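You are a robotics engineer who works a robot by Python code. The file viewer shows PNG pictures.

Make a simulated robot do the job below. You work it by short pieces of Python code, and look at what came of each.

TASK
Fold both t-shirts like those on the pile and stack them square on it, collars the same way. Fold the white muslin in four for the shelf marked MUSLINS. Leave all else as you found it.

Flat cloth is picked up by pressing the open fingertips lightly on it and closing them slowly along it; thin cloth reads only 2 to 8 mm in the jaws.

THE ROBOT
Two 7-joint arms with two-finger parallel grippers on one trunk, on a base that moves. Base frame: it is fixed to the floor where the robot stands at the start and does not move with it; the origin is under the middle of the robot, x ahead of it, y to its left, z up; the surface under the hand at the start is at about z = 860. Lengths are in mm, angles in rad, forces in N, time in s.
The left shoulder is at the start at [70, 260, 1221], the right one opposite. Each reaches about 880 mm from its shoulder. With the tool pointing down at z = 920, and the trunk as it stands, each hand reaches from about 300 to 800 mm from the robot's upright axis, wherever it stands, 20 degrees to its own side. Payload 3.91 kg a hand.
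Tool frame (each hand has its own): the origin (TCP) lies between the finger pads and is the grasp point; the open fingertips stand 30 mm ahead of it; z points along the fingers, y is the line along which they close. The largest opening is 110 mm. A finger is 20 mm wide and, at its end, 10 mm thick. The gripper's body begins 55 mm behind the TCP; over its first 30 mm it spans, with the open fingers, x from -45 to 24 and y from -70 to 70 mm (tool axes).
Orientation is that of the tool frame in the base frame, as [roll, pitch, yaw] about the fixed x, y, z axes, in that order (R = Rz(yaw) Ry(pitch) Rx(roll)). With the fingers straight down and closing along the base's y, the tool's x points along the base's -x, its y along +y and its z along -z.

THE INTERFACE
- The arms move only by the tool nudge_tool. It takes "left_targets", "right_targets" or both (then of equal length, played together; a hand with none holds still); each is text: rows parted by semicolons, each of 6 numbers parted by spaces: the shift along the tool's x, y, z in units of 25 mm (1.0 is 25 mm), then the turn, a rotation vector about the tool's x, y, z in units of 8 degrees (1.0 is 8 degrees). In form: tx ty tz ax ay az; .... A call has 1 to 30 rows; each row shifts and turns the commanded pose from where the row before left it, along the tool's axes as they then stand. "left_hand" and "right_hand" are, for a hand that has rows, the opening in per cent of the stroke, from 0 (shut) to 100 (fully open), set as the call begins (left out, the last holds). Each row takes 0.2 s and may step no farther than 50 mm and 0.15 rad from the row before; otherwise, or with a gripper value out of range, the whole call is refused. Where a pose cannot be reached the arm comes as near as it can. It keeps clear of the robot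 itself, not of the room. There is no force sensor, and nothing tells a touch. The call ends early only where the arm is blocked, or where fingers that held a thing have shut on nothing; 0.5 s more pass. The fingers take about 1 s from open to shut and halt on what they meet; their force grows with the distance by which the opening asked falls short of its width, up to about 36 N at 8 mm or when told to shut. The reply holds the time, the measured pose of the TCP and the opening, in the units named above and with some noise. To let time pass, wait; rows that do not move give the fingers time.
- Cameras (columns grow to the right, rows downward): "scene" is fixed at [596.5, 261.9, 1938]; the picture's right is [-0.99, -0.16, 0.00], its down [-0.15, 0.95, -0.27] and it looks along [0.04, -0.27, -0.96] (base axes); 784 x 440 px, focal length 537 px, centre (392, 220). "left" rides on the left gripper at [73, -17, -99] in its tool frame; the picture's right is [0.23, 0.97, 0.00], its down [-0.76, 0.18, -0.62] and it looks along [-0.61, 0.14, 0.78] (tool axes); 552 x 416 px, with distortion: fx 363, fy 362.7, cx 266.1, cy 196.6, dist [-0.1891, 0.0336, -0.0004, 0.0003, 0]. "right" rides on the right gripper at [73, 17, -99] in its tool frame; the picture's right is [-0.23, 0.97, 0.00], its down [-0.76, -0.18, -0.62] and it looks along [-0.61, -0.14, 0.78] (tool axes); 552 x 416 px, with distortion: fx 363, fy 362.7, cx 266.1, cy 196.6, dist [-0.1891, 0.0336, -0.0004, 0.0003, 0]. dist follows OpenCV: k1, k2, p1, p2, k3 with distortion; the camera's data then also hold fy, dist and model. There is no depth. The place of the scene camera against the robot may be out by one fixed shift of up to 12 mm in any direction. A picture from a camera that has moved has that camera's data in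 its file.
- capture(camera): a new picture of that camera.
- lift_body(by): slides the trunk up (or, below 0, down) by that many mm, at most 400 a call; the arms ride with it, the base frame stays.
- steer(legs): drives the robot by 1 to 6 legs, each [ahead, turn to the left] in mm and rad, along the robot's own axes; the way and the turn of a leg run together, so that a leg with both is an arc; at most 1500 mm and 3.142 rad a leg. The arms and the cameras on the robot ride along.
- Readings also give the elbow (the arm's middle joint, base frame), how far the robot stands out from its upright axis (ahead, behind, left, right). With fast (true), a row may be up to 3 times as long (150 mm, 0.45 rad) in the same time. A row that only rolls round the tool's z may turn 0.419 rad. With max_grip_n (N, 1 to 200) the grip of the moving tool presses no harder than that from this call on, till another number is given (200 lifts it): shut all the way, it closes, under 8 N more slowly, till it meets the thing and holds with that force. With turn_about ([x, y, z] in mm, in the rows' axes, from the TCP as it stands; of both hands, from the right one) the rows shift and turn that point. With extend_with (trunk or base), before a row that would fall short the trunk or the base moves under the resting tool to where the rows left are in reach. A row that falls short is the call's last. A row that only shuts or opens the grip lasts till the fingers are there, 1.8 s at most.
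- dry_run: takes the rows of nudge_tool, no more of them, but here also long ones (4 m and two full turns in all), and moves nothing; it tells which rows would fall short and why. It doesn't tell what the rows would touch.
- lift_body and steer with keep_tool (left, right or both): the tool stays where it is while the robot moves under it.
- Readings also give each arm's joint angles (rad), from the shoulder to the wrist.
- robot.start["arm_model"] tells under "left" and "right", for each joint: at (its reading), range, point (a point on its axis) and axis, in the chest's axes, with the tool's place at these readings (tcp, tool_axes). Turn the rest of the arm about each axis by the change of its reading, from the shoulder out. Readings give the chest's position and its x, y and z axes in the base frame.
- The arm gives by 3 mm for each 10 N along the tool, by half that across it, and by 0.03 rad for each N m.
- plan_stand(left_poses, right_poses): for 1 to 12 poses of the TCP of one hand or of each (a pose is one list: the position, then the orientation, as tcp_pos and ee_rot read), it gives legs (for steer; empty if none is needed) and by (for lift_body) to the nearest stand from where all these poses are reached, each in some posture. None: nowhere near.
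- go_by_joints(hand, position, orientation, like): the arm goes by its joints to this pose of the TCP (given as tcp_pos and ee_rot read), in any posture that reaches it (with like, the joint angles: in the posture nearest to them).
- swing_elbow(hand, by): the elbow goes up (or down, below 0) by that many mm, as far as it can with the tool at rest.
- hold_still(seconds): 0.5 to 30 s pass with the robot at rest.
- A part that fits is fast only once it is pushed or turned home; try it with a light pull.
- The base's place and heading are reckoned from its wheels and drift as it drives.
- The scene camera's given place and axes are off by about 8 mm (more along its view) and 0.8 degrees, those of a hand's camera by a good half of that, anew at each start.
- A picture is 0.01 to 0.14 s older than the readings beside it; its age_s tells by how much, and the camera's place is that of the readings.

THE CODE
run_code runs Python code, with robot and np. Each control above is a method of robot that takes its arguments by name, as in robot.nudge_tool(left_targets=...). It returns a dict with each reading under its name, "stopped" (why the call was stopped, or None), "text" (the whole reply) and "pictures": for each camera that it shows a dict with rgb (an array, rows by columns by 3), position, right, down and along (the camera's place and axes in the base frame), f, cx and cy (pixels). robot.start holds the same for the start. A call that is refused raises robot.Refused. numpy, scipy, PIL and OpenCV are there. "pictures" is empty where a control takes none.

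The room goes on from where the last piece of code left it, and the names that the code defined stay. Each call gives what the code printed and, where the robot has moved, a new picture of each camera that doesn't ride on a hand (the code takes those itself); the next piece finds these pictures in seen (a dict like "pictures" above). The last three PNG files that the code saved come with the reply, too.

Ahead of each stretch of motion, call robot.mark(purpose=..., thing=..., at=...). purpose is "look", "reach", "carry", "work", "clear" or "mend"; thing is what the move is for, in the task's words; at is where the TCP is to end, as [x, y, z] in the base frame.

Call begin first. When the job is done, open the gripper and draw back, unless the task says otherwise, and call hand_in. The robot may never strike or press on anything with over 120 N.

Request:
begin()

```text
The code runs in /workdir/runs/start0.
t: 0.0
left_tcp_pos: [552.4, 348.5, 1085.1]
left_ee_rot: [-3.14, 0.002, 3.142]
left_opening: 110.0
left_joint angles: [2.197, 0.632, -2.25, 1.634, -1.262, 0.475, 2.477]
left_elbow: [340.0, 464.0, 1392.0]
right_tcp_pos: [441.2, -119.7, 1202.1]
right_ee_rot: [3.142, 0.0, 3.142]
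right_opening: 110.0
right_joint angles: [2.59, 0.223, -2.196, 1.957, -0.867, 0.792, -3.009]
right_elbow: [282.0, -319.0, 1530.0]
trunk travel left (down, up): [-731.0, 209.0]
robot x, y, heading: [1.5, 2.6, 0.006]
stands out: [610.0, 280.0, 550.0, 390.0]
chest position: [0.2, 0.2, 1220.6]
chest axes: [[1.0, 0.0, -0.0002], [0.0, 1.0, -0.0001], [0.0002, 0.0001, 1.0]]
at 0 s; pictures: scene
```

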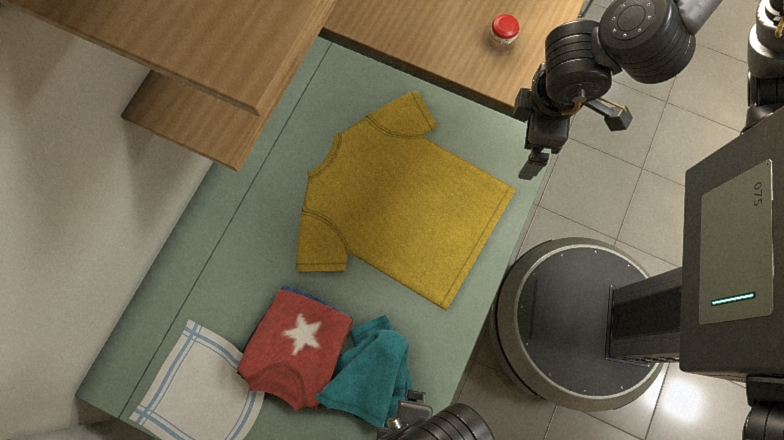

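```python
import numpy as np, cv2
from PIL import Image
print(robot.start.keys())
print(robot.start['text'])
print(robot.start['arm_model'])
for c in ['scene','left','right']:
    r=robot.capture(camera=c)
    p=r['pictures'][c]
    print(c,{k:v for k,v in p.items() if k!='rgb'})
    im=Image.fromarray(p['rgb']); im=im.resize((im.width*2,im.height*2),Image.LANCZOS); im.save(f'{c}0.png')
    globals()['P0_'+c]=p
```

```text
dict_keys(['stopped', 'text', 't', 'left_tcp_pos', 'left_ee_rot', 'left_opening', 'left_joint angles', 'left_elbow', 'right_tcp_pos', 'right_ee_rot', 'right_opening', 'right_joint angles', 'right_elbow', 'trunk travel left (down, up)', 'robot x, y, heading', 'stands out', 'chest position', 'chest axes', 'pictures', 'arm_model'])
t: 0.0
left_tcp_pos: [552.4, 348.5, 1085.1]
left_ee_rot: [-3.14, 0.002, 3.142]
left_opening: 110.0
left_joint angles: [2.197, 0.632, -2.25, 1.634, -1.262, 0.475, 2.477]
left_elbow: [340.0, 464.0, 1392.0]
right_tcp_pos: [441.2, -119.7, 1202.1]
right_ee_rot: [3.142, 0.0, 3.142]
right_opening: 110.0
right_joint angles: [2.59, 0.223, -2.196, 1.957, -0.867, 0.792, -3.009]
right_elbow: [282.0, -319.0, 1530.0]
trunk travel left (down, up): [-731.0, 209.0]
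robot x, y, heading: [1.5, 2.6, 0.006]
stands out: [610.0, 280.0, 550.0, 390.0]
chest position: [0.2, 0.2, 1220.6]
chest axes: [[1.0, 0.0, -0.0002], [0.0, 1.0, -0.0001], [0.0002, 0.0001, 1.0]]
{'left': {'at': [2.19737, 0.63129, -2.24955, 1.6338, -1.26187, 0.47508, 2.4761], 'range': [[-1.15192, 2.96706], [-0.40143, 2.56563], [-2.56563, 2.56563], [0.03491, 2.51327], [-1.46608, 1.46608], [-2.00713, 2.00713], [-3.00197, 3.00197]], 'point': [[69.8, 187.6, 0.1], [69.8, 260.0, 0.1], [144.0, 327.0, 53.9], [340.1, 463.8, 171.9], [523.7, 326.7, 123.8], [551.7, 348.4, 54.9], [551.8, 348.4, -0.1]], 'axis': [[0.0, -1.0, -0.0001], [-0.5866, -0.0001, 0.8099], [-0.6538, -0.5901, -0.4736], [0.1565, 0.507, -0.8476], [-0.6991, -0.5493, -0.4577], [-0.617, 0.7869, -0.0021], [-0.0015, 0.0014, 1.0]], 'slides': [False, False, False, False, False, False, False], 'tcp': [552.0, 348.2, -135.1], 'tool_axes': [[-1.0, 0.0005, -0.0015], [0.0005, 1.0, -0.0014], [0.0015, -0.0014, -1.0]]}, 'right': {'at': [2.58937, 0.2234, -2.19493, 1.95599, -0.8676, 0.79151, -3.0093], 'range': [[-1.15192, 2.96706], [-0.40143, 2.56563], [-2.56563, 2.56563], [0.03491, 2.51327], [-1.46608, 1.46608], [-2.00713, 2.00713], [-3.00197, 3.00197]], 'point': [[69.8, -187.9, 0.1], [69.8, -260.3, 0.1], [127.8, -285.5, 94.3], [281.6, -319.7, 309.5], [385.9, -127.3, 226.2], [440.6, -120.1, 171.7], [440.6, -120.0, 116.7]], 'axis': [[0.0, -1.0, -0.0001], [0.8515, 0.0001, -0.5244], [0.5113, -0.2217, 0.8303], [-0.623, 0.5698, 0.5358], [0.6963, 0.092, 0.7118], [-0.1311, 0.9914, 0.0002], [0.0005, 0.0002, -1.0]], 'slides': [False, False, False, False, False, False, False], 'tcp': [440.7, -120.0, -18.3], 'tool_axes': [[-1.0, 0.0008, -0.0005], [0.0008, 1.0, 0.0002], [0.0005, 0.0002, -1.0]]}}
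scene {'position': array([ 596.5,  261.9, 1938. ]), 'right': array([-0.9872, -0.1593,  0.    ]), 'down': array([-0.1534,  0.9507, -0.2694]), 'along': array([ 0.0429, -0.266 , -0.963 ]), 'f': 537.3, 'cx': 392.0, 'cy': 220.0, 'age_s': 0.085}
left {'position': array([ 479. ,  331.7, 1183.4]), 'right': array([-0.2258,  0.9742, -0.0023]), 'down': array([0.761 , 0.1778, 0.624 ]), 'along': array([ 0.6083,  0.1392, -0.7815]), 'f': 363.0, 'cx': 266.1, 'cy': 196.6, 'fy': 362.7, 'dist': array([-0.1891,  0.0336, -0.0004,  0.0003,  0.    ]), 'model': 'radial', 'age_s': 0.08}
right {'position': array([ 368.1, -102.7, 1300.6]), 'right': array([ 2.290e-01,  9.735e-01, -2.000e-04]), 'down': array([ 0.761 , -0.1789,  0.6236]), 'along': array([ 0.607 , -0.1429, -0.7817]), 'f': 363.0, 'cx': 266.1, 'cy': 196.6, 'fy': 362.7, 'dist': array([-0.1891,  0.0336, -0.0004,  0.0003,  0.    ]), 'model': 'radial', 'age_s': 0.084}
at 0 s; pictures: scene0.png, left0.png, right0.png
```

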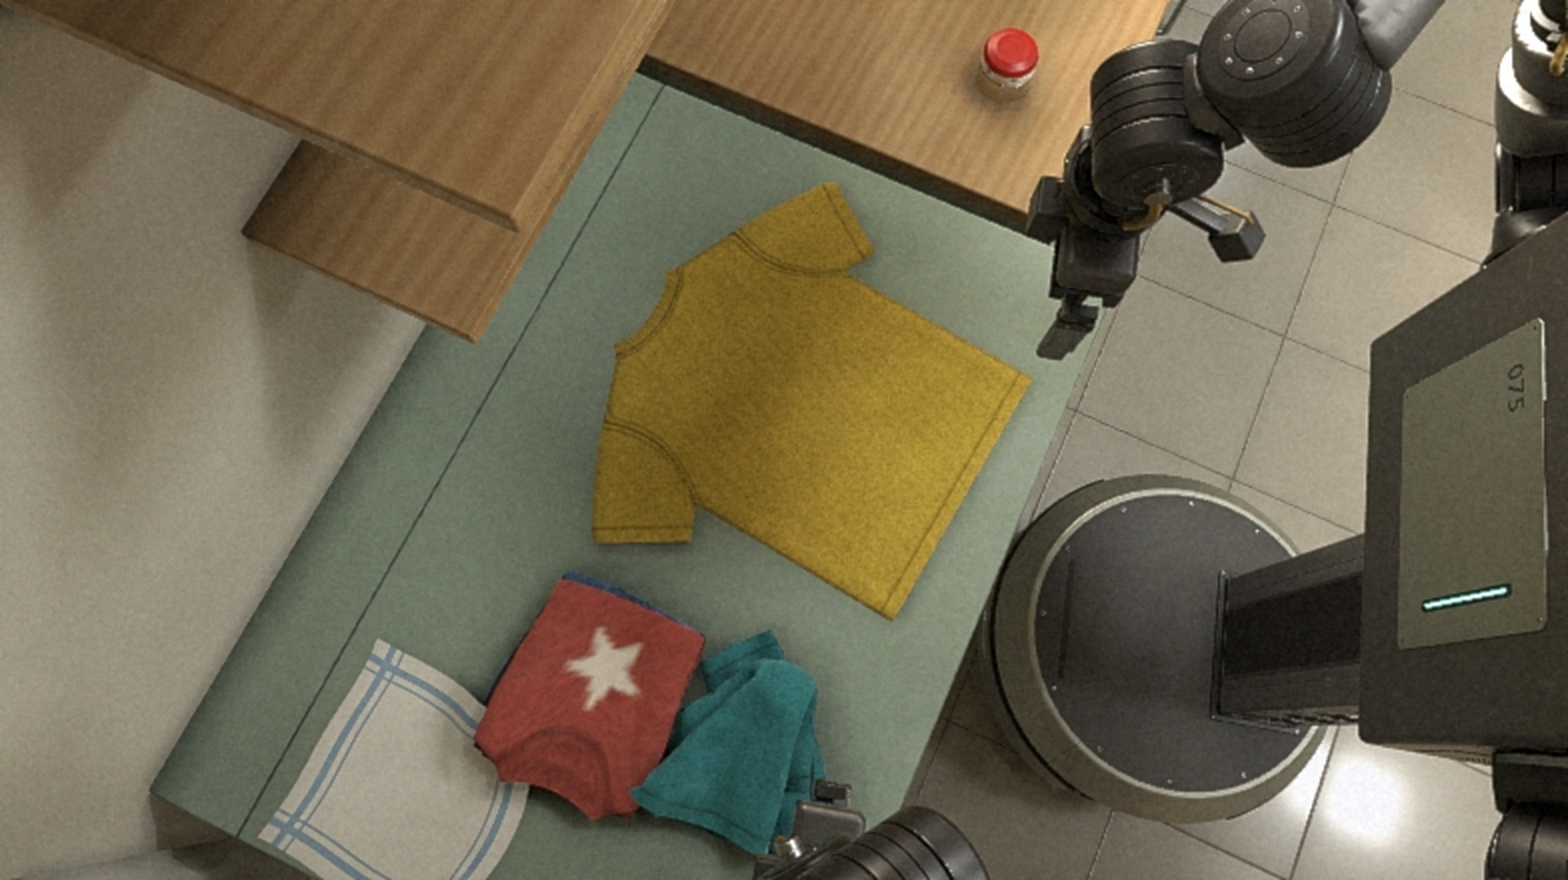

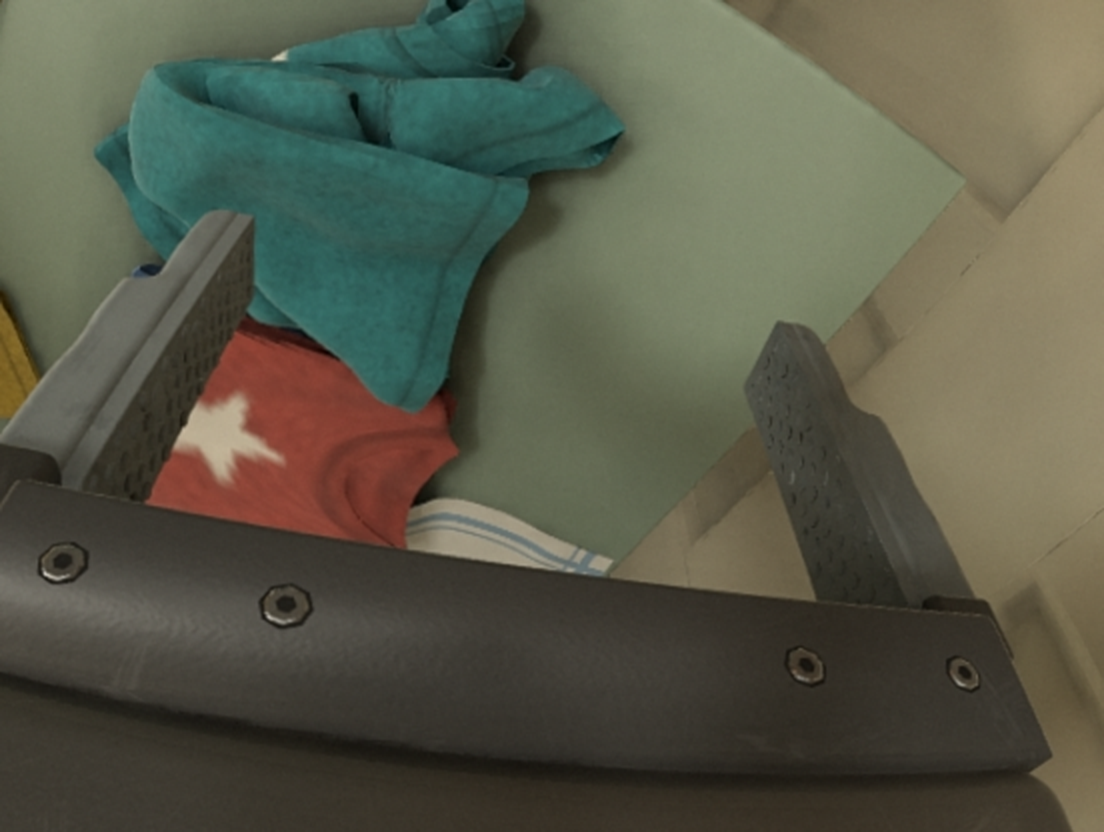

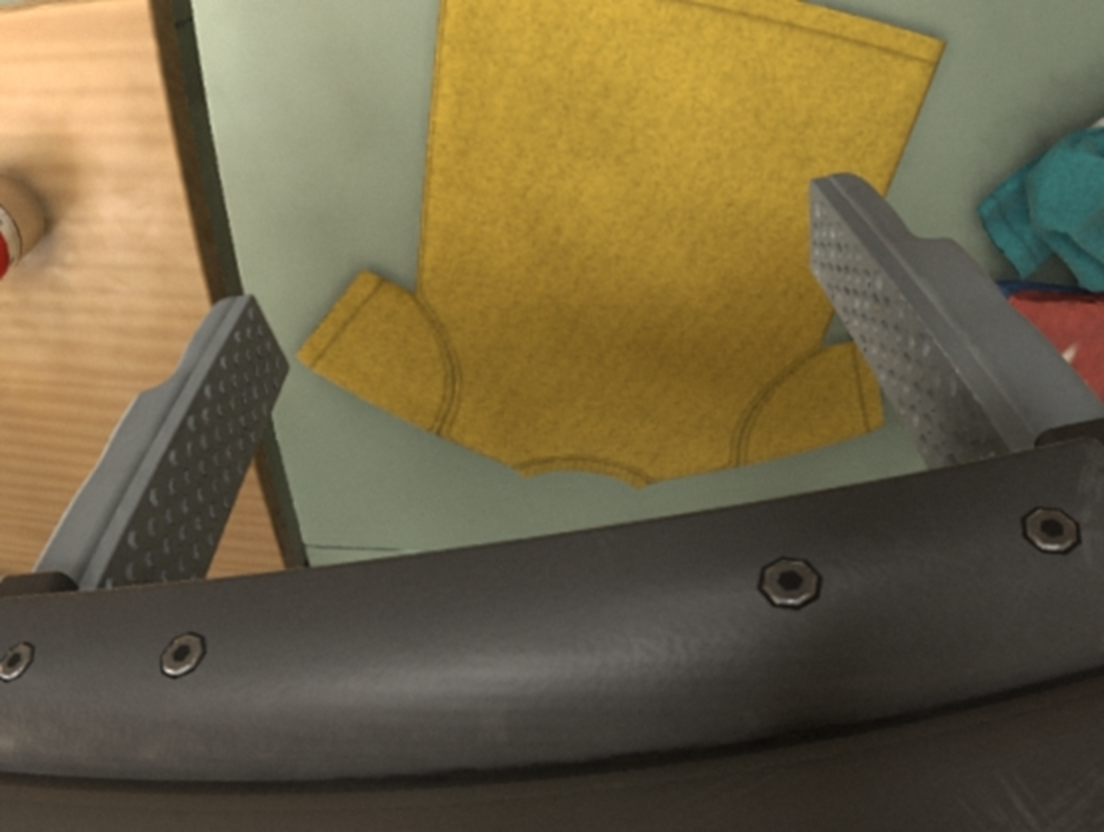

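```python
from PIL import ImageDraw
from scipy.spatial.transform import Rotation as Rot
def proj(p,X):
    X=np.asarray(X,float)
    d=X-p['position']
    x=d@p['right']; y=d@p['down']; z=d@p['along']
    z=np.where(z<1e-3,1e-3,z)
    x=x/z; y=y/z
    if 'dist' in p and p.get('dist') is not None:
        k1,k2,p1,p2,k3=p['dist']
        r2=x*x+y*y
        s=1+k1*r2+k2*r2*r2+k3*r2**3
        x,y=x*s+2*p1*x*y+p2*(r2+2*x*x), y*s+p1*(r2+2*y*y)+2*p2*x*y
    return np.stack([p['f']*x+p['cx'],p.get('fy',p['f'])*y+p['cy']],-1)
def ray(p,u,v):
    if 'dist' in p and p.get('dist') is not None:
        K=np.array([[p['f'],0,p['cx']],[0,p.get('fy',p['f']),p['cy']],[0,0,1]])
        x,y=cv2.undistortPointsIter(np.array([[[u,v]]],float),K,np.array(p['dist'],float),None,None,(3,50,1e-9))[0,0]
    else:
        x=(u-p['cx'])/p['f']; y=(v-p['cy'])/p['f']
    d=p['along']+x*p['right']+y*p['down']
    return d/np.linalg.norm(d)
def bp(p,u,v,z=860):
    d=ray(p,u,v); t=(z-p['position'][2])/d[2]
    return p['position']+t*d
def tri(obs):
    A=np.zeros((3,3));b=np.zeros(3)
    for p,u,v in obs:
        d=ray(p,u,v); M=np.eye(3)-np.outer(d,d); A+=M; b+=M@p['position']
    X=np.linalg.solve(A,b)
    res=[np.linalg.norm(np.cross(X-p['position'],ray(p,u,v))) for p,u,v in obs]
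    return X.round(1),np.round(res,1)
def ortho(p,name=None,x0=250,x1=1150,y0=-550,y1=650,z=860,s=1.0,grid=50,pts=()):
    # picture up = +x, picture left = +y
    W=int((y1-y0)*s);H=int((x1-x0)*s)
    yy=y1-(np.arange(W)+.5)/s; xx=x1-(np.arange(H)+.5)/s
    X=np.stack([np.repeat(xx[:,None],W,1),np.repeat(yy[None],H,0),np.full((H,W),float(z))],-1)
    uv=proj(p,X).astype(np.float32)
    o=cv2.remap(p['rgb'],uv[...,0],uv[...,1],cv2.INTER_CUBIC)
    im=Image.fromarray(o); 
    if grid:
        d=ImageDraw.Draw(im,'RGBA')
        for x in range(int(np.ceil(x0/grid))*grid,int(x1)+1,grid):
            d.line([(0,(x1-x)*s),(W,(x1-x)*s)],fill=(255,255,255,90 if x%(2*grid)==0 else 40)); d.text((2,(x1-x)*s),str(x),fill=(255,255,0,255))
        for y in range(int(np.ceil(y0/grid))*grid,int(y1)+1,grid):
            d.line([((y1-y)*s,0),((y1-y)*s,H)],fill=(255,255,255,90 if y%(2*grid)==0 else 40)); d.text(((y1-y)*s+2,2),str(y),fill=(255,255,0,255))
        for q in pts:
            u,v=(y1-q[1])*s,(x1-q[0])*s
            d.ellipse([u-3,v-3,u+3,v+3],outline=(255,0,255,255),width=2)
    if name: im.save(name)
    return o
ortho(P0_scene,'o_scene.png',x0=200,x1=1250,y0=-650,y1=700);
ortho(P0_left,'o_left.png',x0=300,x1=1100,y0=0,y1=800,s=1.2);
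ortho(P0_right,'o_right.png',x0=200,x1=1100,y0=-650,y1=400);
```

```text
at 0 s; pictures: o_scene.png, o_left.png, o_right.png
```

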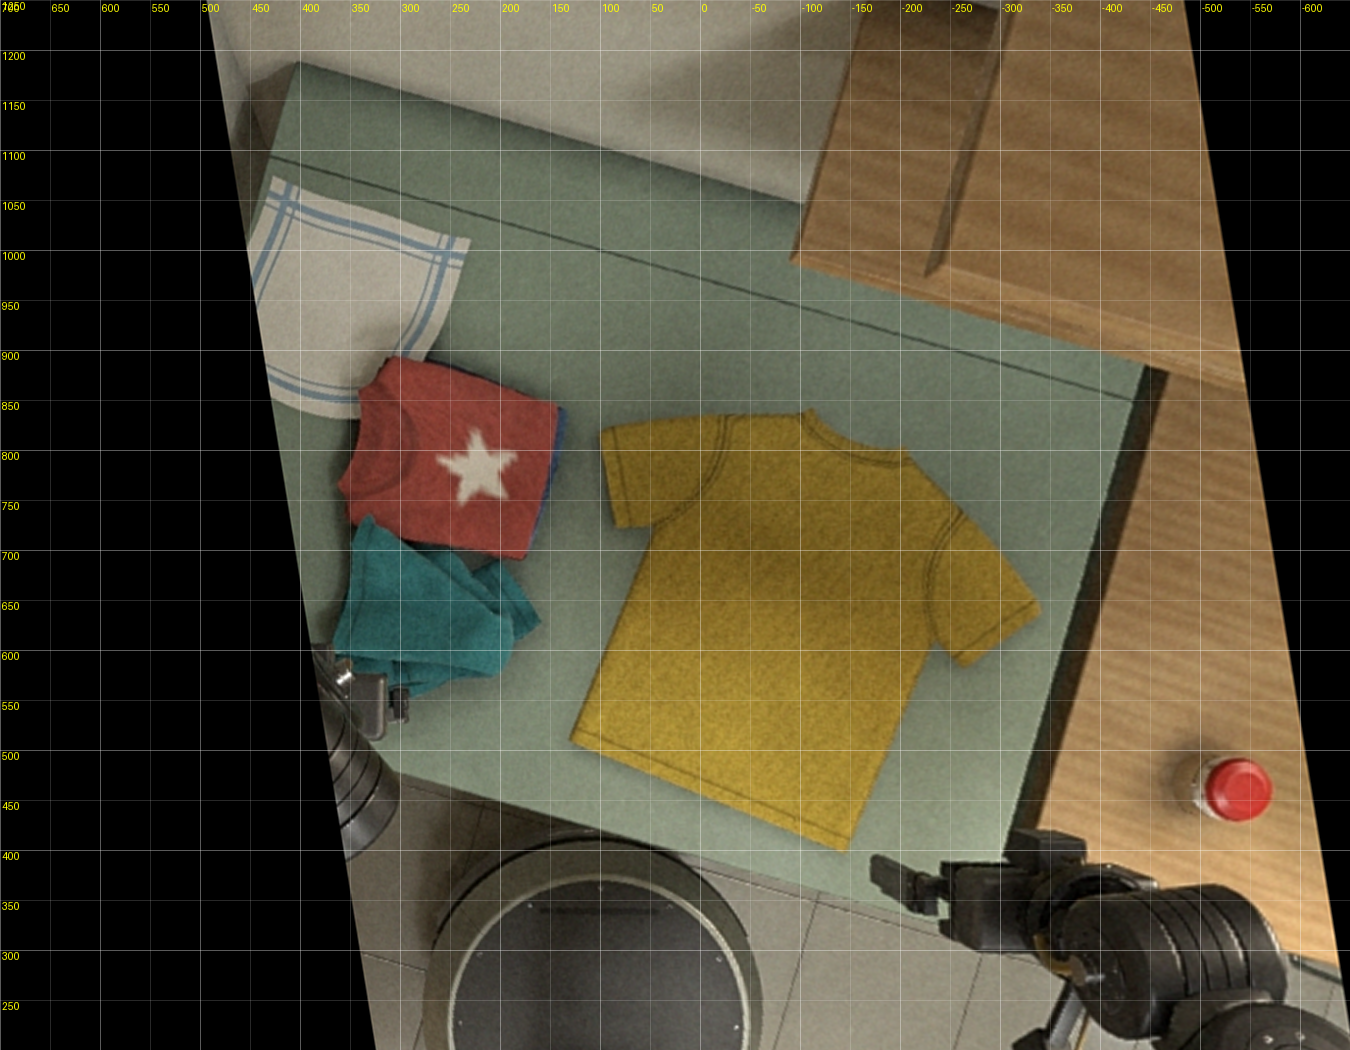

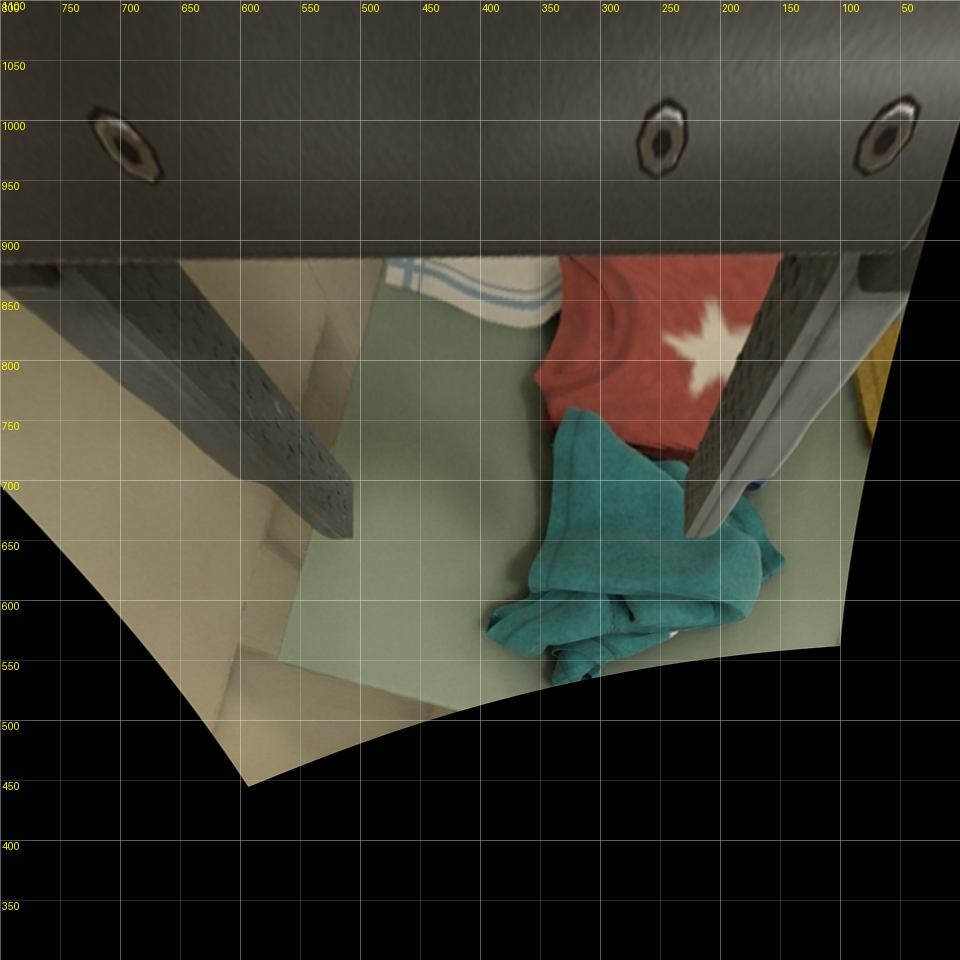

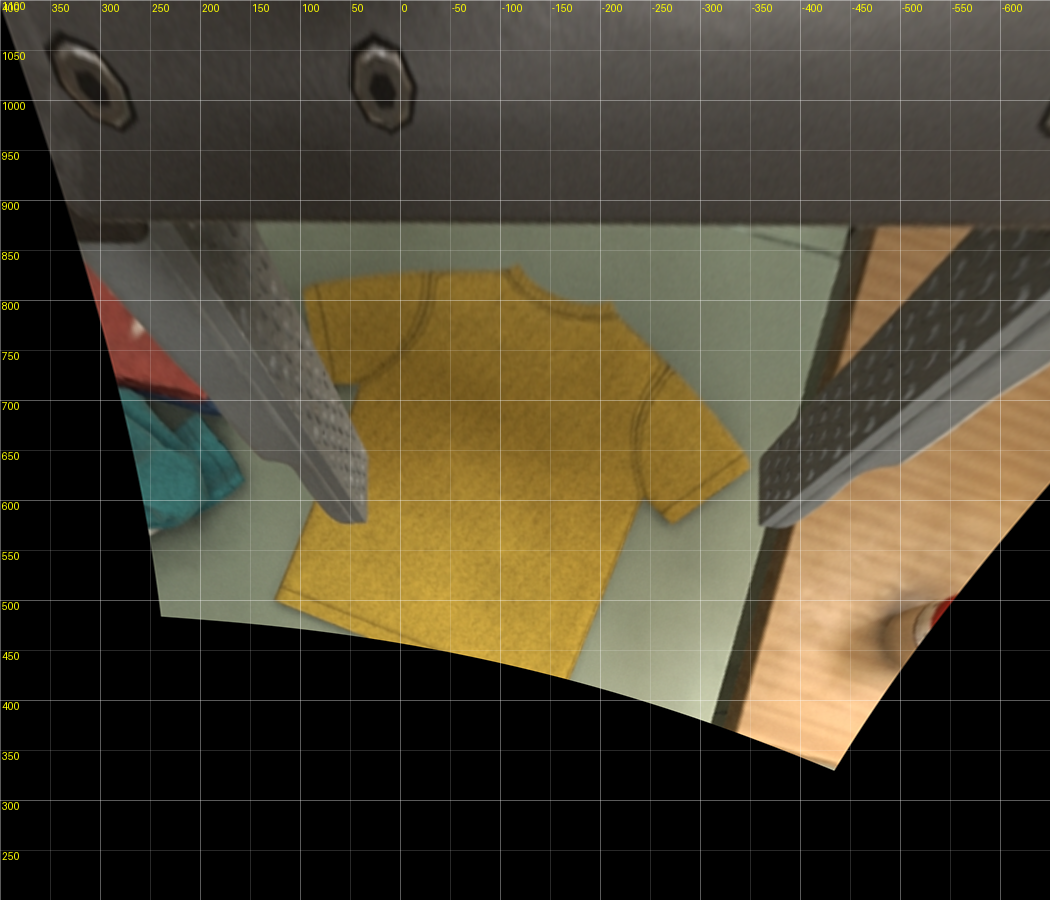

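```python
import time,datetime
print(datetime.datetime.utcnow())
def avgcap(c,n=6):
    ps=[robot.capture(camera=c)['pictures'][c] for i in range(n)]
    p=dict(ps[-1]); p['rgb']=np.mean([q['rgb'].astype(float) for q in ps],0).round().astype(np.uint8)
    for k in ['position','right','down','along']: p[k]=np.mean([q[k] for q in ps],0)
    return p
def crop(p,box,name,s=5,gamma=1.0):
    a=p['rgb'][box[1]:box[3],box[0]:box[2]]
    a=(255*(a/255.)**gamma).astype(np.uint8)
    im=Image.fromarray(a).resize(((box[2]-box[0])*s,(box[3]-box[1])*s),Image.BICUBIC)
    d=ImageDraw.Draw(im)
    for u in range((box[0]//20+1)*20,box[2],20):
        d.line([((u-box[0]+.5)*s,0),((u-box[0]+.5)*s,8)],fill=(255,255,0)); d.text(((u-box[0]+.5)*s+2,8),str(u),fill=(255,255,0))
    for v in range((box[1]//20+1)*20,box[3],20):
        d.line([(0,(v-box[1]+.5)*s),(8,(v-box[1]+.5)*s)],fill=(255,255,0)); d.text((10,(v-box[1]+.5)*s-5),str(v),fill=(255,255,0))
    im.save(name)
S0=avgcap('scene');L0=avgcap('left');R0=avgcap('right')
crop(S0,(120,270,440,440),'a.png',s=5,gamma=.8)
crop(L0,(20,0,340,300),'b.png',s=4,gamma=.8)
crop(S0,(0,0,360,190),'c.png',s=4,gamma=.8)
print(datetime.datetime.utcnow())
```

```text
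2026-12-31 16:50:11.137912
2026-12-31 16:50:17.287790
at 0 s; pictures: a.png, b.png, c.png
```

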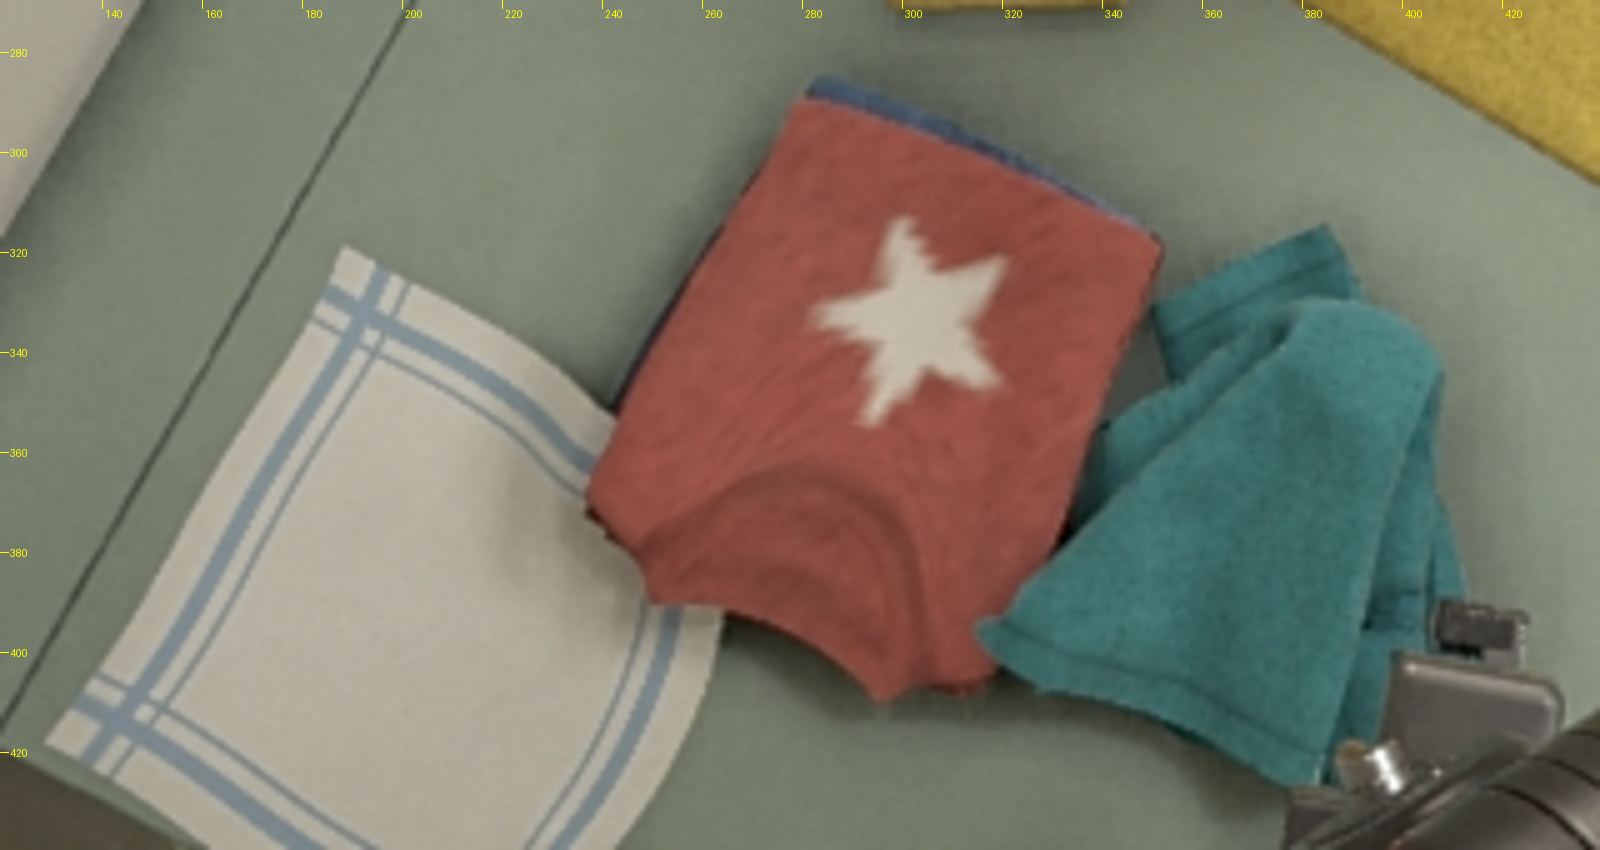

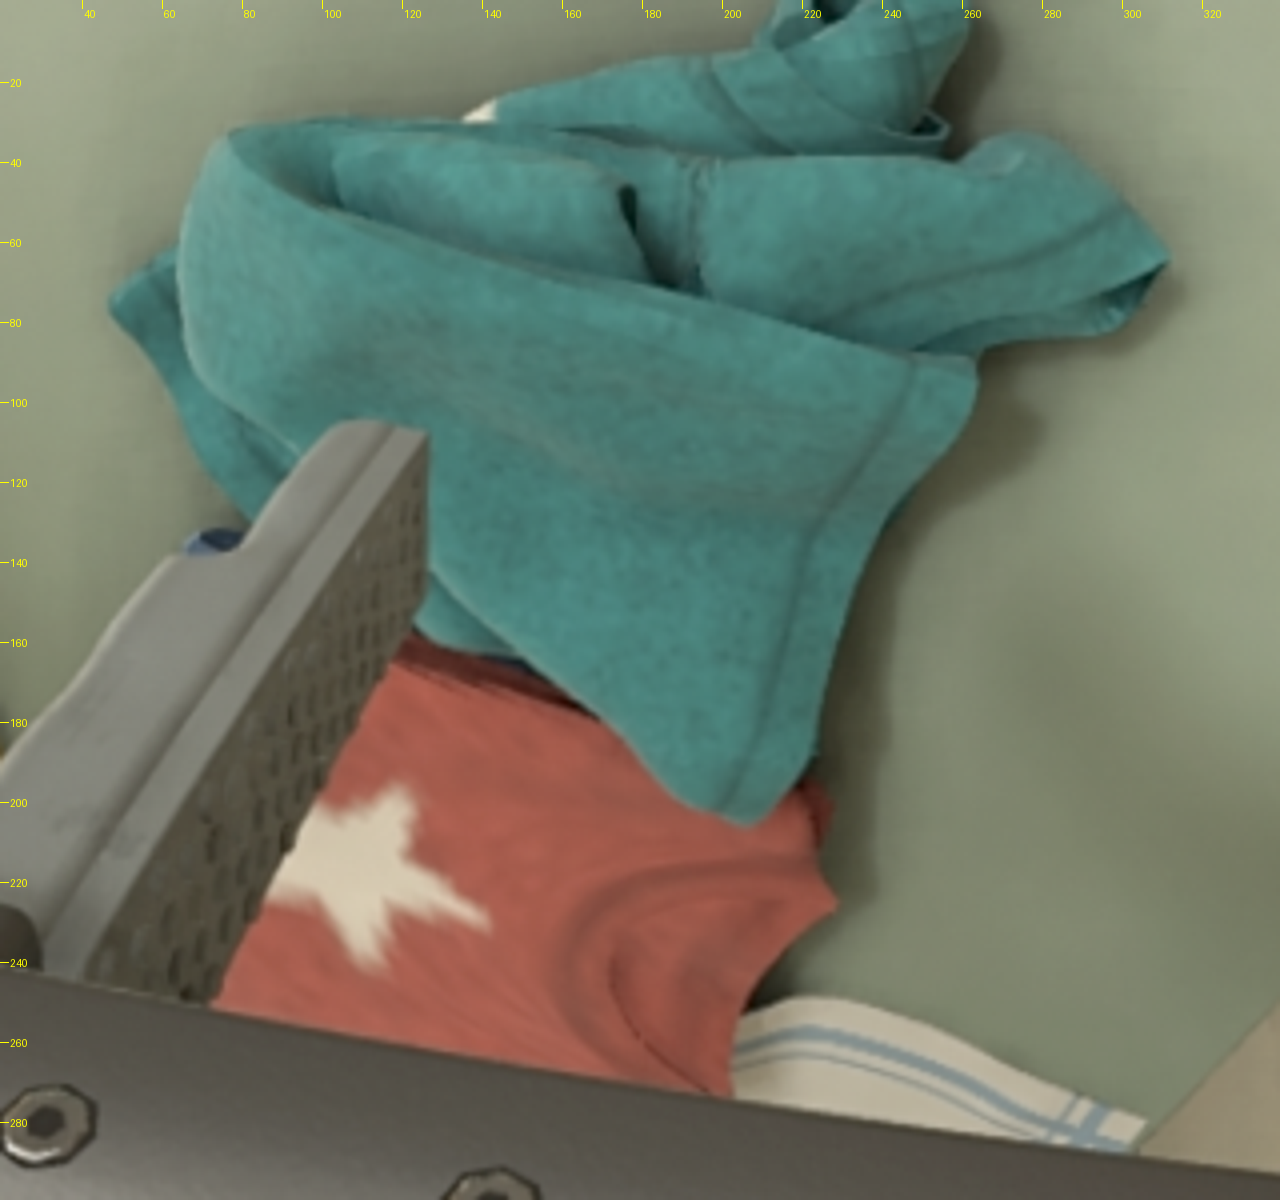

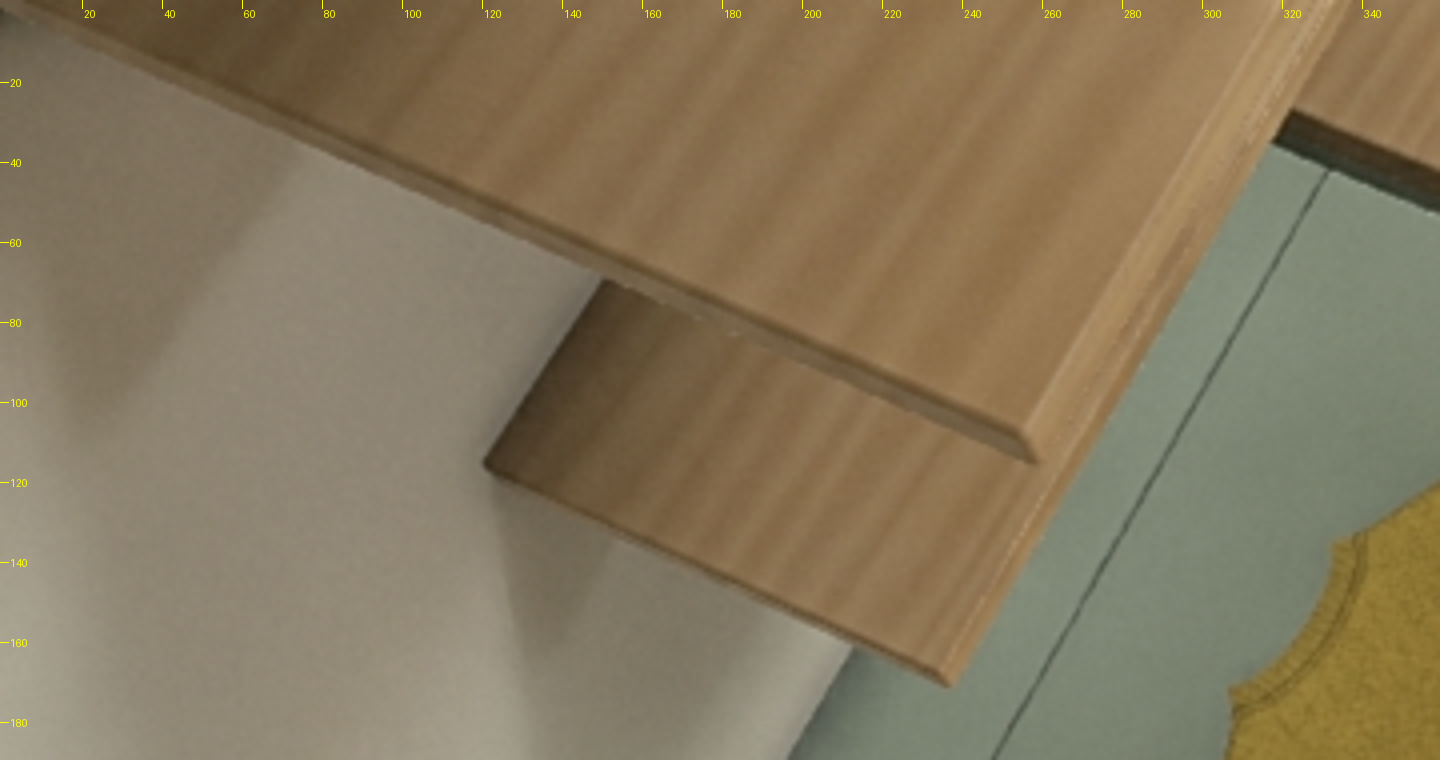

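```python
def c2(box,s,x,y): return (box[0]+x/s-.5, box[1]+y/s-.5)
A=lambda x,y:c2((120,270),5,x,y); B=lambda x,y:c2((20,0),4,x,y); C=lambda x,y:c2((0,0),4,x,y)
print('star top',tri([(S0,*A(868,428)),(L0,*B(492,928))]))
print('star arm near',tri([(S0,*A(1005,388)),(L0,*B(403,783))]))
print('star arm far',tri([(S0,*A(808,322)),(L0,*B(378,975))]))
print('red neck near',tri([(S0,*A(882,702)),(L0,*B(838,907))]))
print('teal corner on pile',tri([(S0,*A(975,630)),(L0,*B(755,826))]))
print('teal corner table',tri([(S0,*A(1326,224)),(L0,*B(108,305))]))
# yellow: scene vs right
for n,s,r in [('hemL',(892,618),(945,42)),('slR top',(833,183),(297,356)),('slR low',(875,252),(367,270)),('neckR',(667,271),(523,477)),('neckL',(615,344),(642,488))]:
    s=(s[0]/2-.25,s[1]/2-.25); r=(r[0]/2-.25,r[1]/2-.25)
    print(n,tri([(S0,*s),(R0,*r)]),bp(S0,*s,862).round(),bp(R0,*r,862).round())
print('table back',bp(S0,76,396),bp(S0,*C(853,648)))
print('table line',bp(S0,120,417),bp(S0,*C(1331,170)))
print('table front',bp(S0,451,402),bp(S0,540,178), bp(L0,482,91))
for n,q in [('low wall',C(484,463)),('low front',C(950,680)),('low front2',C(1272,140)),('low wall2',C(606,280)),('up front',C(1022,428)),('up front bot',C(1040,462)),('up far',C(40,2))]:
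    print(n,bp(S0,*q).round())
```

```text
star top (array([783.5, 261.5, 897. ]), array([2.9, 2.9]))
star arm near (array([734.7, 238.4, 898.8]), array([3.7, 3.7]))
star arm far (array([814.2, 226.6, 895.5]), array([3.2, 3.2]))
red neck near (array([760.4, 356.6, 887.7]), array([3.1, 3.1]))
teal corner on pile (array([730.7, 328. , 893.8]), array([1., 1.]))
teal corner table (array([625.3, 158.3, 878.6]), array([2.8, 2.8]))
hemL (array([505.9, 128.7, 849.8]), array([3.3, 3.3])) [510. 129. 862.] [499. 124. 862.]
slR top (array([ 639.1, -350.8,  848.4]), array([4.5, 4.5])) [ 639. -338.  862.] [ 632. -348.  862.]
slR low (array([ 581.1, -271.3,  849.5]), array([2.5, 2.5])) [ 581. -262.  862.] [ 576. -269.  862.]
neckR (array([ 803.9, -211.6,  851.4]), array([2.9, 2.9])) [ 801. -204.  862.] [ 795. -212.  862.]
neckL (array([ 841.8, -114.8,  853.5]), array([0.2, 0.2])) [ 840. -112.  862.] [ 833. -114.  862.]
table back [1184.33879389  404.5434896   860.        ] [1045.56925858 -103.37113294  860.        ]
table line [1090.34412439  427.60962312  860.        ] [ 847.5702771  -433.00173968  860.        ]
table front [476.39020485 301.30685076 860.        ] [ 348.11598818 -177.78921238  860.        ] [550.57662733 568.3380461  860.        ]
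low wall [1273. -177.  860.]
low front [990. -94. 860.]
low front2 [ 885. -447.  860.]
low wall2 [1239. -298.  860.]
up front [ 986. -245.  860.]
up front bot [ 971. -227.  860.]
up far [1619. -423.  860.]
at 0 s; pictures: none, as the robot has not moved
```

```python
TH=np.radians(-15.4); U=np.array([np.cos(TH),np.sin(TH),0]); V=np.array([-np.sin(TH),np.cos(TH),0]); Z=np.array([0,0,1.])
uv=lambda X: np.array([np.dot(X[:2],U[:2]),np.dot(X[:2],V[:2])]).round(0)
for n,q,z in [('fold far',A(802,97),895),('fold near',A(1165,240),895),('sh far',A(586,497),895),('sh near',A(1000,672),895),('neck far',A(652,604),893),('neck near',A(882,702),893),('mid far',A(690,290),895),('mid near',A(1090,440),895),('blue far',A(818,76),878),('blue near',A(1140,220),878)]:
    X=bp(S0,*q,z); print(n,X.round(),uv(X))
Y={}
for n,s in [('hemL',(892,618)),('hemR',(1031,380)),('slRt',(833,183)),('slRl',(875,252)),('pitR',(851,276)),('shR',(737,233)),('neckR',(667,271)),('neckL',(615,344)),('shL',(605,422)),('slLt',(595,544)),('slLl',(692,542)),('pitL',(695,505))]:
    Y[n]=bp(S0,s[0]/2-.25,s[1]/2-.25,863)
o=(Y['hemL']+Y['hemR'])/2; a=(Y['neckL']+Y['neckR'])/2-o; a/=np.linalg.norm(a); b=np.cross(Z,a)
print(o,np.degrees(np.arctan2(a[1],a[0])))
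for n,X in Y.items(): print(n,X.round(),uv(X),round((X-o)@a),round((X-o)@b))
AM=robot.start['arm_model']
def rodr(ax,t):
    K=np.array([[0,-ax[2],ax[1]],[ax[2],0,-ax[0]],[-ax[1],ax[0],0]]); return np.eye(3)+np.sin(t)*K+(1-np.cos(t))*K@K
def fk(h,q):
    m=AM[h]; R=np.eye(3); t=np.zeros(3); pts=[];axs=[]
    for i in range(7):
        ax=np.array(m['axis'][i]);ax=ax/np.linalg.norm(ax); p=np.array(m['point'][i])
        pts.append(R@p+t); axs.append(R@ax)
        Ri=rodr(ax,q[i]-m['at'][i]); t=R@(p-Ri@p)+t; R=R@Ri
    return R@np.array(m['tcp'])+t, R@np.array(m['tool_axes']).T, np.array(pts),np.array(axs)
for h in ['left','right']:
    p,R,pts,axs=fk(h,np.zeros(7)); print(h,p.round(),R.round(2)); print(pts.round()); print(axs.round(2))
print('counter',tri([(S0,321.5,26.8),(R0,152.5,279)]))
crop(S0,(440,0,600,140),'a.png',s=6)
crop(R0,(0,0,200,300),'b.png',s=3)
```

```text
fold far [836. 146. 895.] [767. 363.]
fold near [687. 178. 895.] [615. 354.]
sh far [884. 306. 895.] [771. 529.]
sh near [719. 342. 895.] [602. 520.]
neck far [851. 339. 893.] [730. 553.]
neck near [760. 359. 893.] [637. 548.]
mid far [862. 225. 895.] [772. 446.]
mid near [701. 255. 895.] [608. 432.]
blue far [836. 135. 878.] [770. 352.]
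blue near [699. 170. 878.] [629. 350.]
[453.9911105   -6.65380865 863.        ] -22.394925460898612
hemL [510. 129. 863.] [457. 259.] 0 146
hemR [ 398. -142.  863.] [422. -31.] 0 -146
slRt [ 639. -338.  863.] [ 705. -156.] 297 -236
slRl [ 581. -262.  863.] [630. -98.] 215 -188
pitR [ 603. -230.  863.] [642. -61.] 222 -149
shR [ 734. -260.  863.] [776. -56.] 355 -128
neckR [ 801. -204.  863.] [826.  16.] 396 -50
neckL [ 840. -112.  863.] [839. 115.] 397 50
shL [833. -25. 863.] [809. 197.] 357 127
slLt [816. 103. 863.] [760. 316.] 293 239
slLl [720.  85. 863.] [671. 273.] 211 186
pitL [724.  47. 863.] [685. 238.] 229 152
left [  70.  260. -878.] [[-1.  0.  0.]
 [ 0.  1.  0.]
 [-0.  0. -1.]]
[[  70.  188.    0.]
 [  70.  260.    0.]
 [  70.  260. -113.]
 [ 101.  260. -378.]
 [  70.  260. -610.]
 [  70.  260. -688.]
 [  70.  260. -743.]]
[[ 0. -1. -0.]
 [ 1. -0.  0.]
 [-0. -0.  1.]
 [-0. -1. -0.]
 [ 1. -0.  0.]
 [-0. -1. -0.]
 [-0. -0.  1.]]
right [  70. -260. -878.] [[-1.  0.  0.]
 [ 0.  1.  0.]
 [-0.  0. -1.]]
[[  70. -188.    0.]
 [  70. -260.    0.]
 [  70. -260. -113.]
 [ 101. -260. -378.]
 [  70. -260. -610.]
 [  70. -260. -688.]
 [  70. -260. -743.]]
[[ 0. -1. -0.]
 [-1.  0. -0.]
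 [ 0.  0. -1.]
 [ 0. -1. -0.]
 [-1. -0. -0.]
 [-0. -1.  0.]
 [ 0.  0. -1.]]
counter (array([ 884. , -471.2,  843. ]), array([7.5, 7.5]))
at 0 s; pictures: a.png, b.png
```

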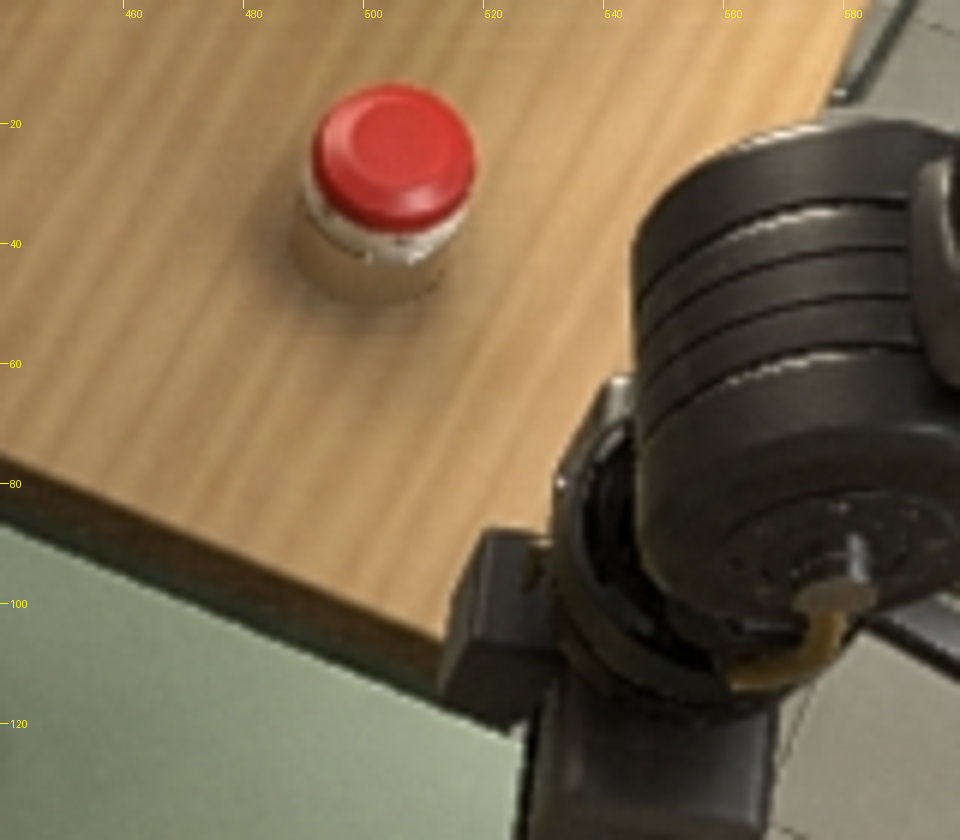

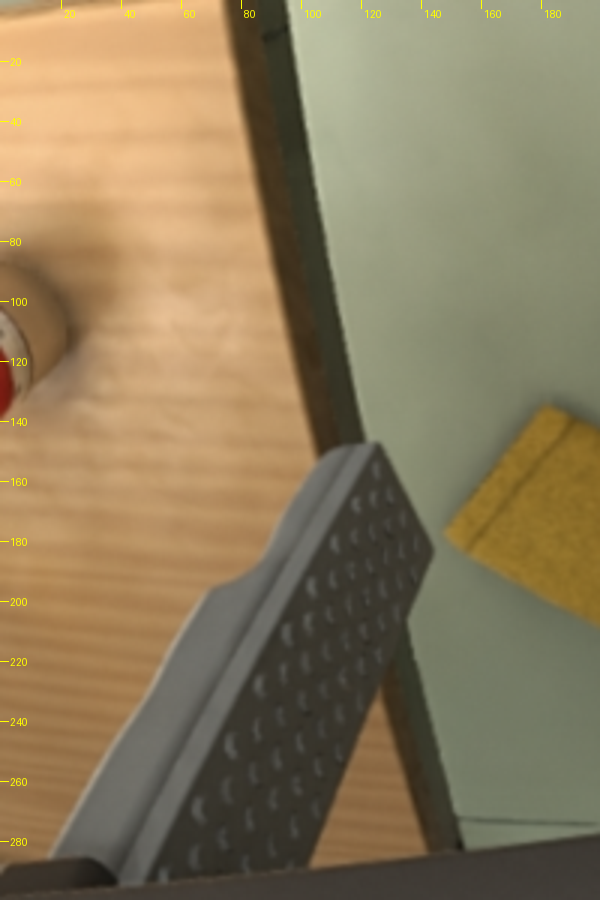

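```python
from scipy.optimize import least_squares
R00=np.diag([-1.,1,-1])
def Rz(d): return Rot.from_euler('z',d,degrees=True).as_matrix()
def ori(yaw,fwd=0,side=0):
    # yaw in base frame (deg); fwd: fingers point ahead; side: fingers point to the left
    return Rz(yaw)@Rot.from_euler('y',-fwd,degrees=True).as_matrix()@Rot.from_euler('x',side,degrees=True).as_matrix()@R00
def T(u,v,z): return u*U+v*V+z*Z
def ik(h,p,R,stand,q0=None,zc=1221):
    Rb=Rz(np.degrees(stand[2])); pl=Rb.T@(np.array(p)-np.array([stand[0],stand[1],zc])); Rl=Rb.T@R
    lo,hi=np.array(AM[h]['range']).T; lo=lo+.03; hi=hi-.03
    q0=np.clip(np.array(AM[h]['at']) if q0 is None else q0,lo+1e-3,hi-1e-3)
    def f(q):
        P,RR,_,_=fk(h,q); return np.r_[P-pl,300*Rot.from_matrix(RR@Rl.T).as_rotvec(),0.5*(q-q0)]
    s=least_squares(f,q0,bounds=(lo,hi),max_nfev=60)
    return s.x,np.linalg.norm(s.fun[:6])
ya=-22.4
S=lambda aa,bb,z: o*np.array([1,1,0])+aa*a+bb*b+z*Z
tests=[('left',S(270,210,892),ori(ya+33)),('left',S(275,-35,905),ori(ya-33)),('left',S(275,-35,905),ori(ya-33,20)),('right',S(15,135,892),ori(ya)),
('right',S(270,-210,892),ori(ya-33)),('right',S(275,35,905),ori(ya+33)),('right',S(275,35,905),ori(ya+33,20)),('left',S(15,-135,892),ori(ya)),
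('left',S(370,70,892),ori(ya,15)),('right',S(370,-70,892),ori(ya,15)),('left',S(20,70,920),ori(ya,45)),
('right',T(688,355,930),ori(TH*57.3+90,45)),('right',T(688,530,1100),ori(TH*57.3+90,30)),('left',T(688,355,930),ori(TH*57.3,0,45)),('left',T(720,660,892),ori(TH*57.3,10))]
for (u0,v0,hd) in [(72,20,-15),(72,130,-15),(72,130,0),(72,200,-22)]:
    st=np.r_[T(u0,v0,0)[:2],np.radians(hd)]
    print(u0,v0,hd,[(round(e),round(q[3],1)) for q,e in [ik(h,p,R,st) for h,p,R in tests]])
print(robot.plan_stand(left_poses=[[*T(900,300,890),3.142,0,3.142]],right_poses=[[*T(900,0,890),3.142,0,3.142]]))
```

```text
72 20 -15 [(0, np.float64(1.0)), (0, np.float64(0.8)), (0, np.float64(1.3)), (63, np.float64(1.3)), (0, np.float64(1.3)), (134, np.float64(1.3)), (105, np.float64(1.4)), (73, np.float64(1.6)), (0, np.float64(0.6)), (64, np.float64(1.0)), (19, np.float64(2.5)), (254, np.float64(0.1)), (347, np.float64(0.5)), (6, np.float64(1.1)), (8, np.float64(0.3))]
72 130 -15 [(0, np.float64(0.9)), (37, np.float64(0.7)), (0, np.float64(1.0)), (0, np.float64(1.5)), (0, np.float64(1.4)), (149, np.float64(1.5)), (119, np.float64(1.6)), (53, np.float64(1.3)), (19, np.float64(0.3)), (81, np.float64(1.3)), (99, np.float64(2.3)), (196, np.float64(0.1)), (258, np.float64(0.2)), (24, np.float64(1.1)), (0, np.float64(0.9))]
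72 130 0 [(27, np.float64(0.5)), (117, np.float64(0.8)), (52, np.float64(0.8)), (0, np.float64(1.9)), (0, np.float64(1.7)), (132, np.float64(1.7)), (99, np.float64(1.9)), (88, np.float64(1.5)), (87, np.float64(0.5)), (63, np.float64(1.5)), (65, np.float64(2.1)), (273, np.float64(2.1)), (161, np.float64(0.1)), (67, np.float64(0.9)), (13, np.float64(0.3))]
72 200 -22 [(0, np.float64(0.9)), (39, np.float64(0.7)), (0, np.float64(1.0)), (0, np.float64(1.7)), (14, np.float64(1.3)), (176, np.float64(1.5)), (146, np.float64(1.7)), (59, np.float64(1.1)), (17, np.float64(0.3)), (112, np.float64(1.3)), (18, np.float64(2.3)), (338, np.float64(2.2)), (256, np.float64(0.3)), (28, np.float64(1.2)), (0, np.float64(1.3))]
{'stopped': None, 'text': 'legs: [[375.0, 0.0]]\nby: -100.0', 'legs': [[375.0, 0.0]], 'by': -100.0, 'pictures': {}}
at 0 s; pictures: scene
```

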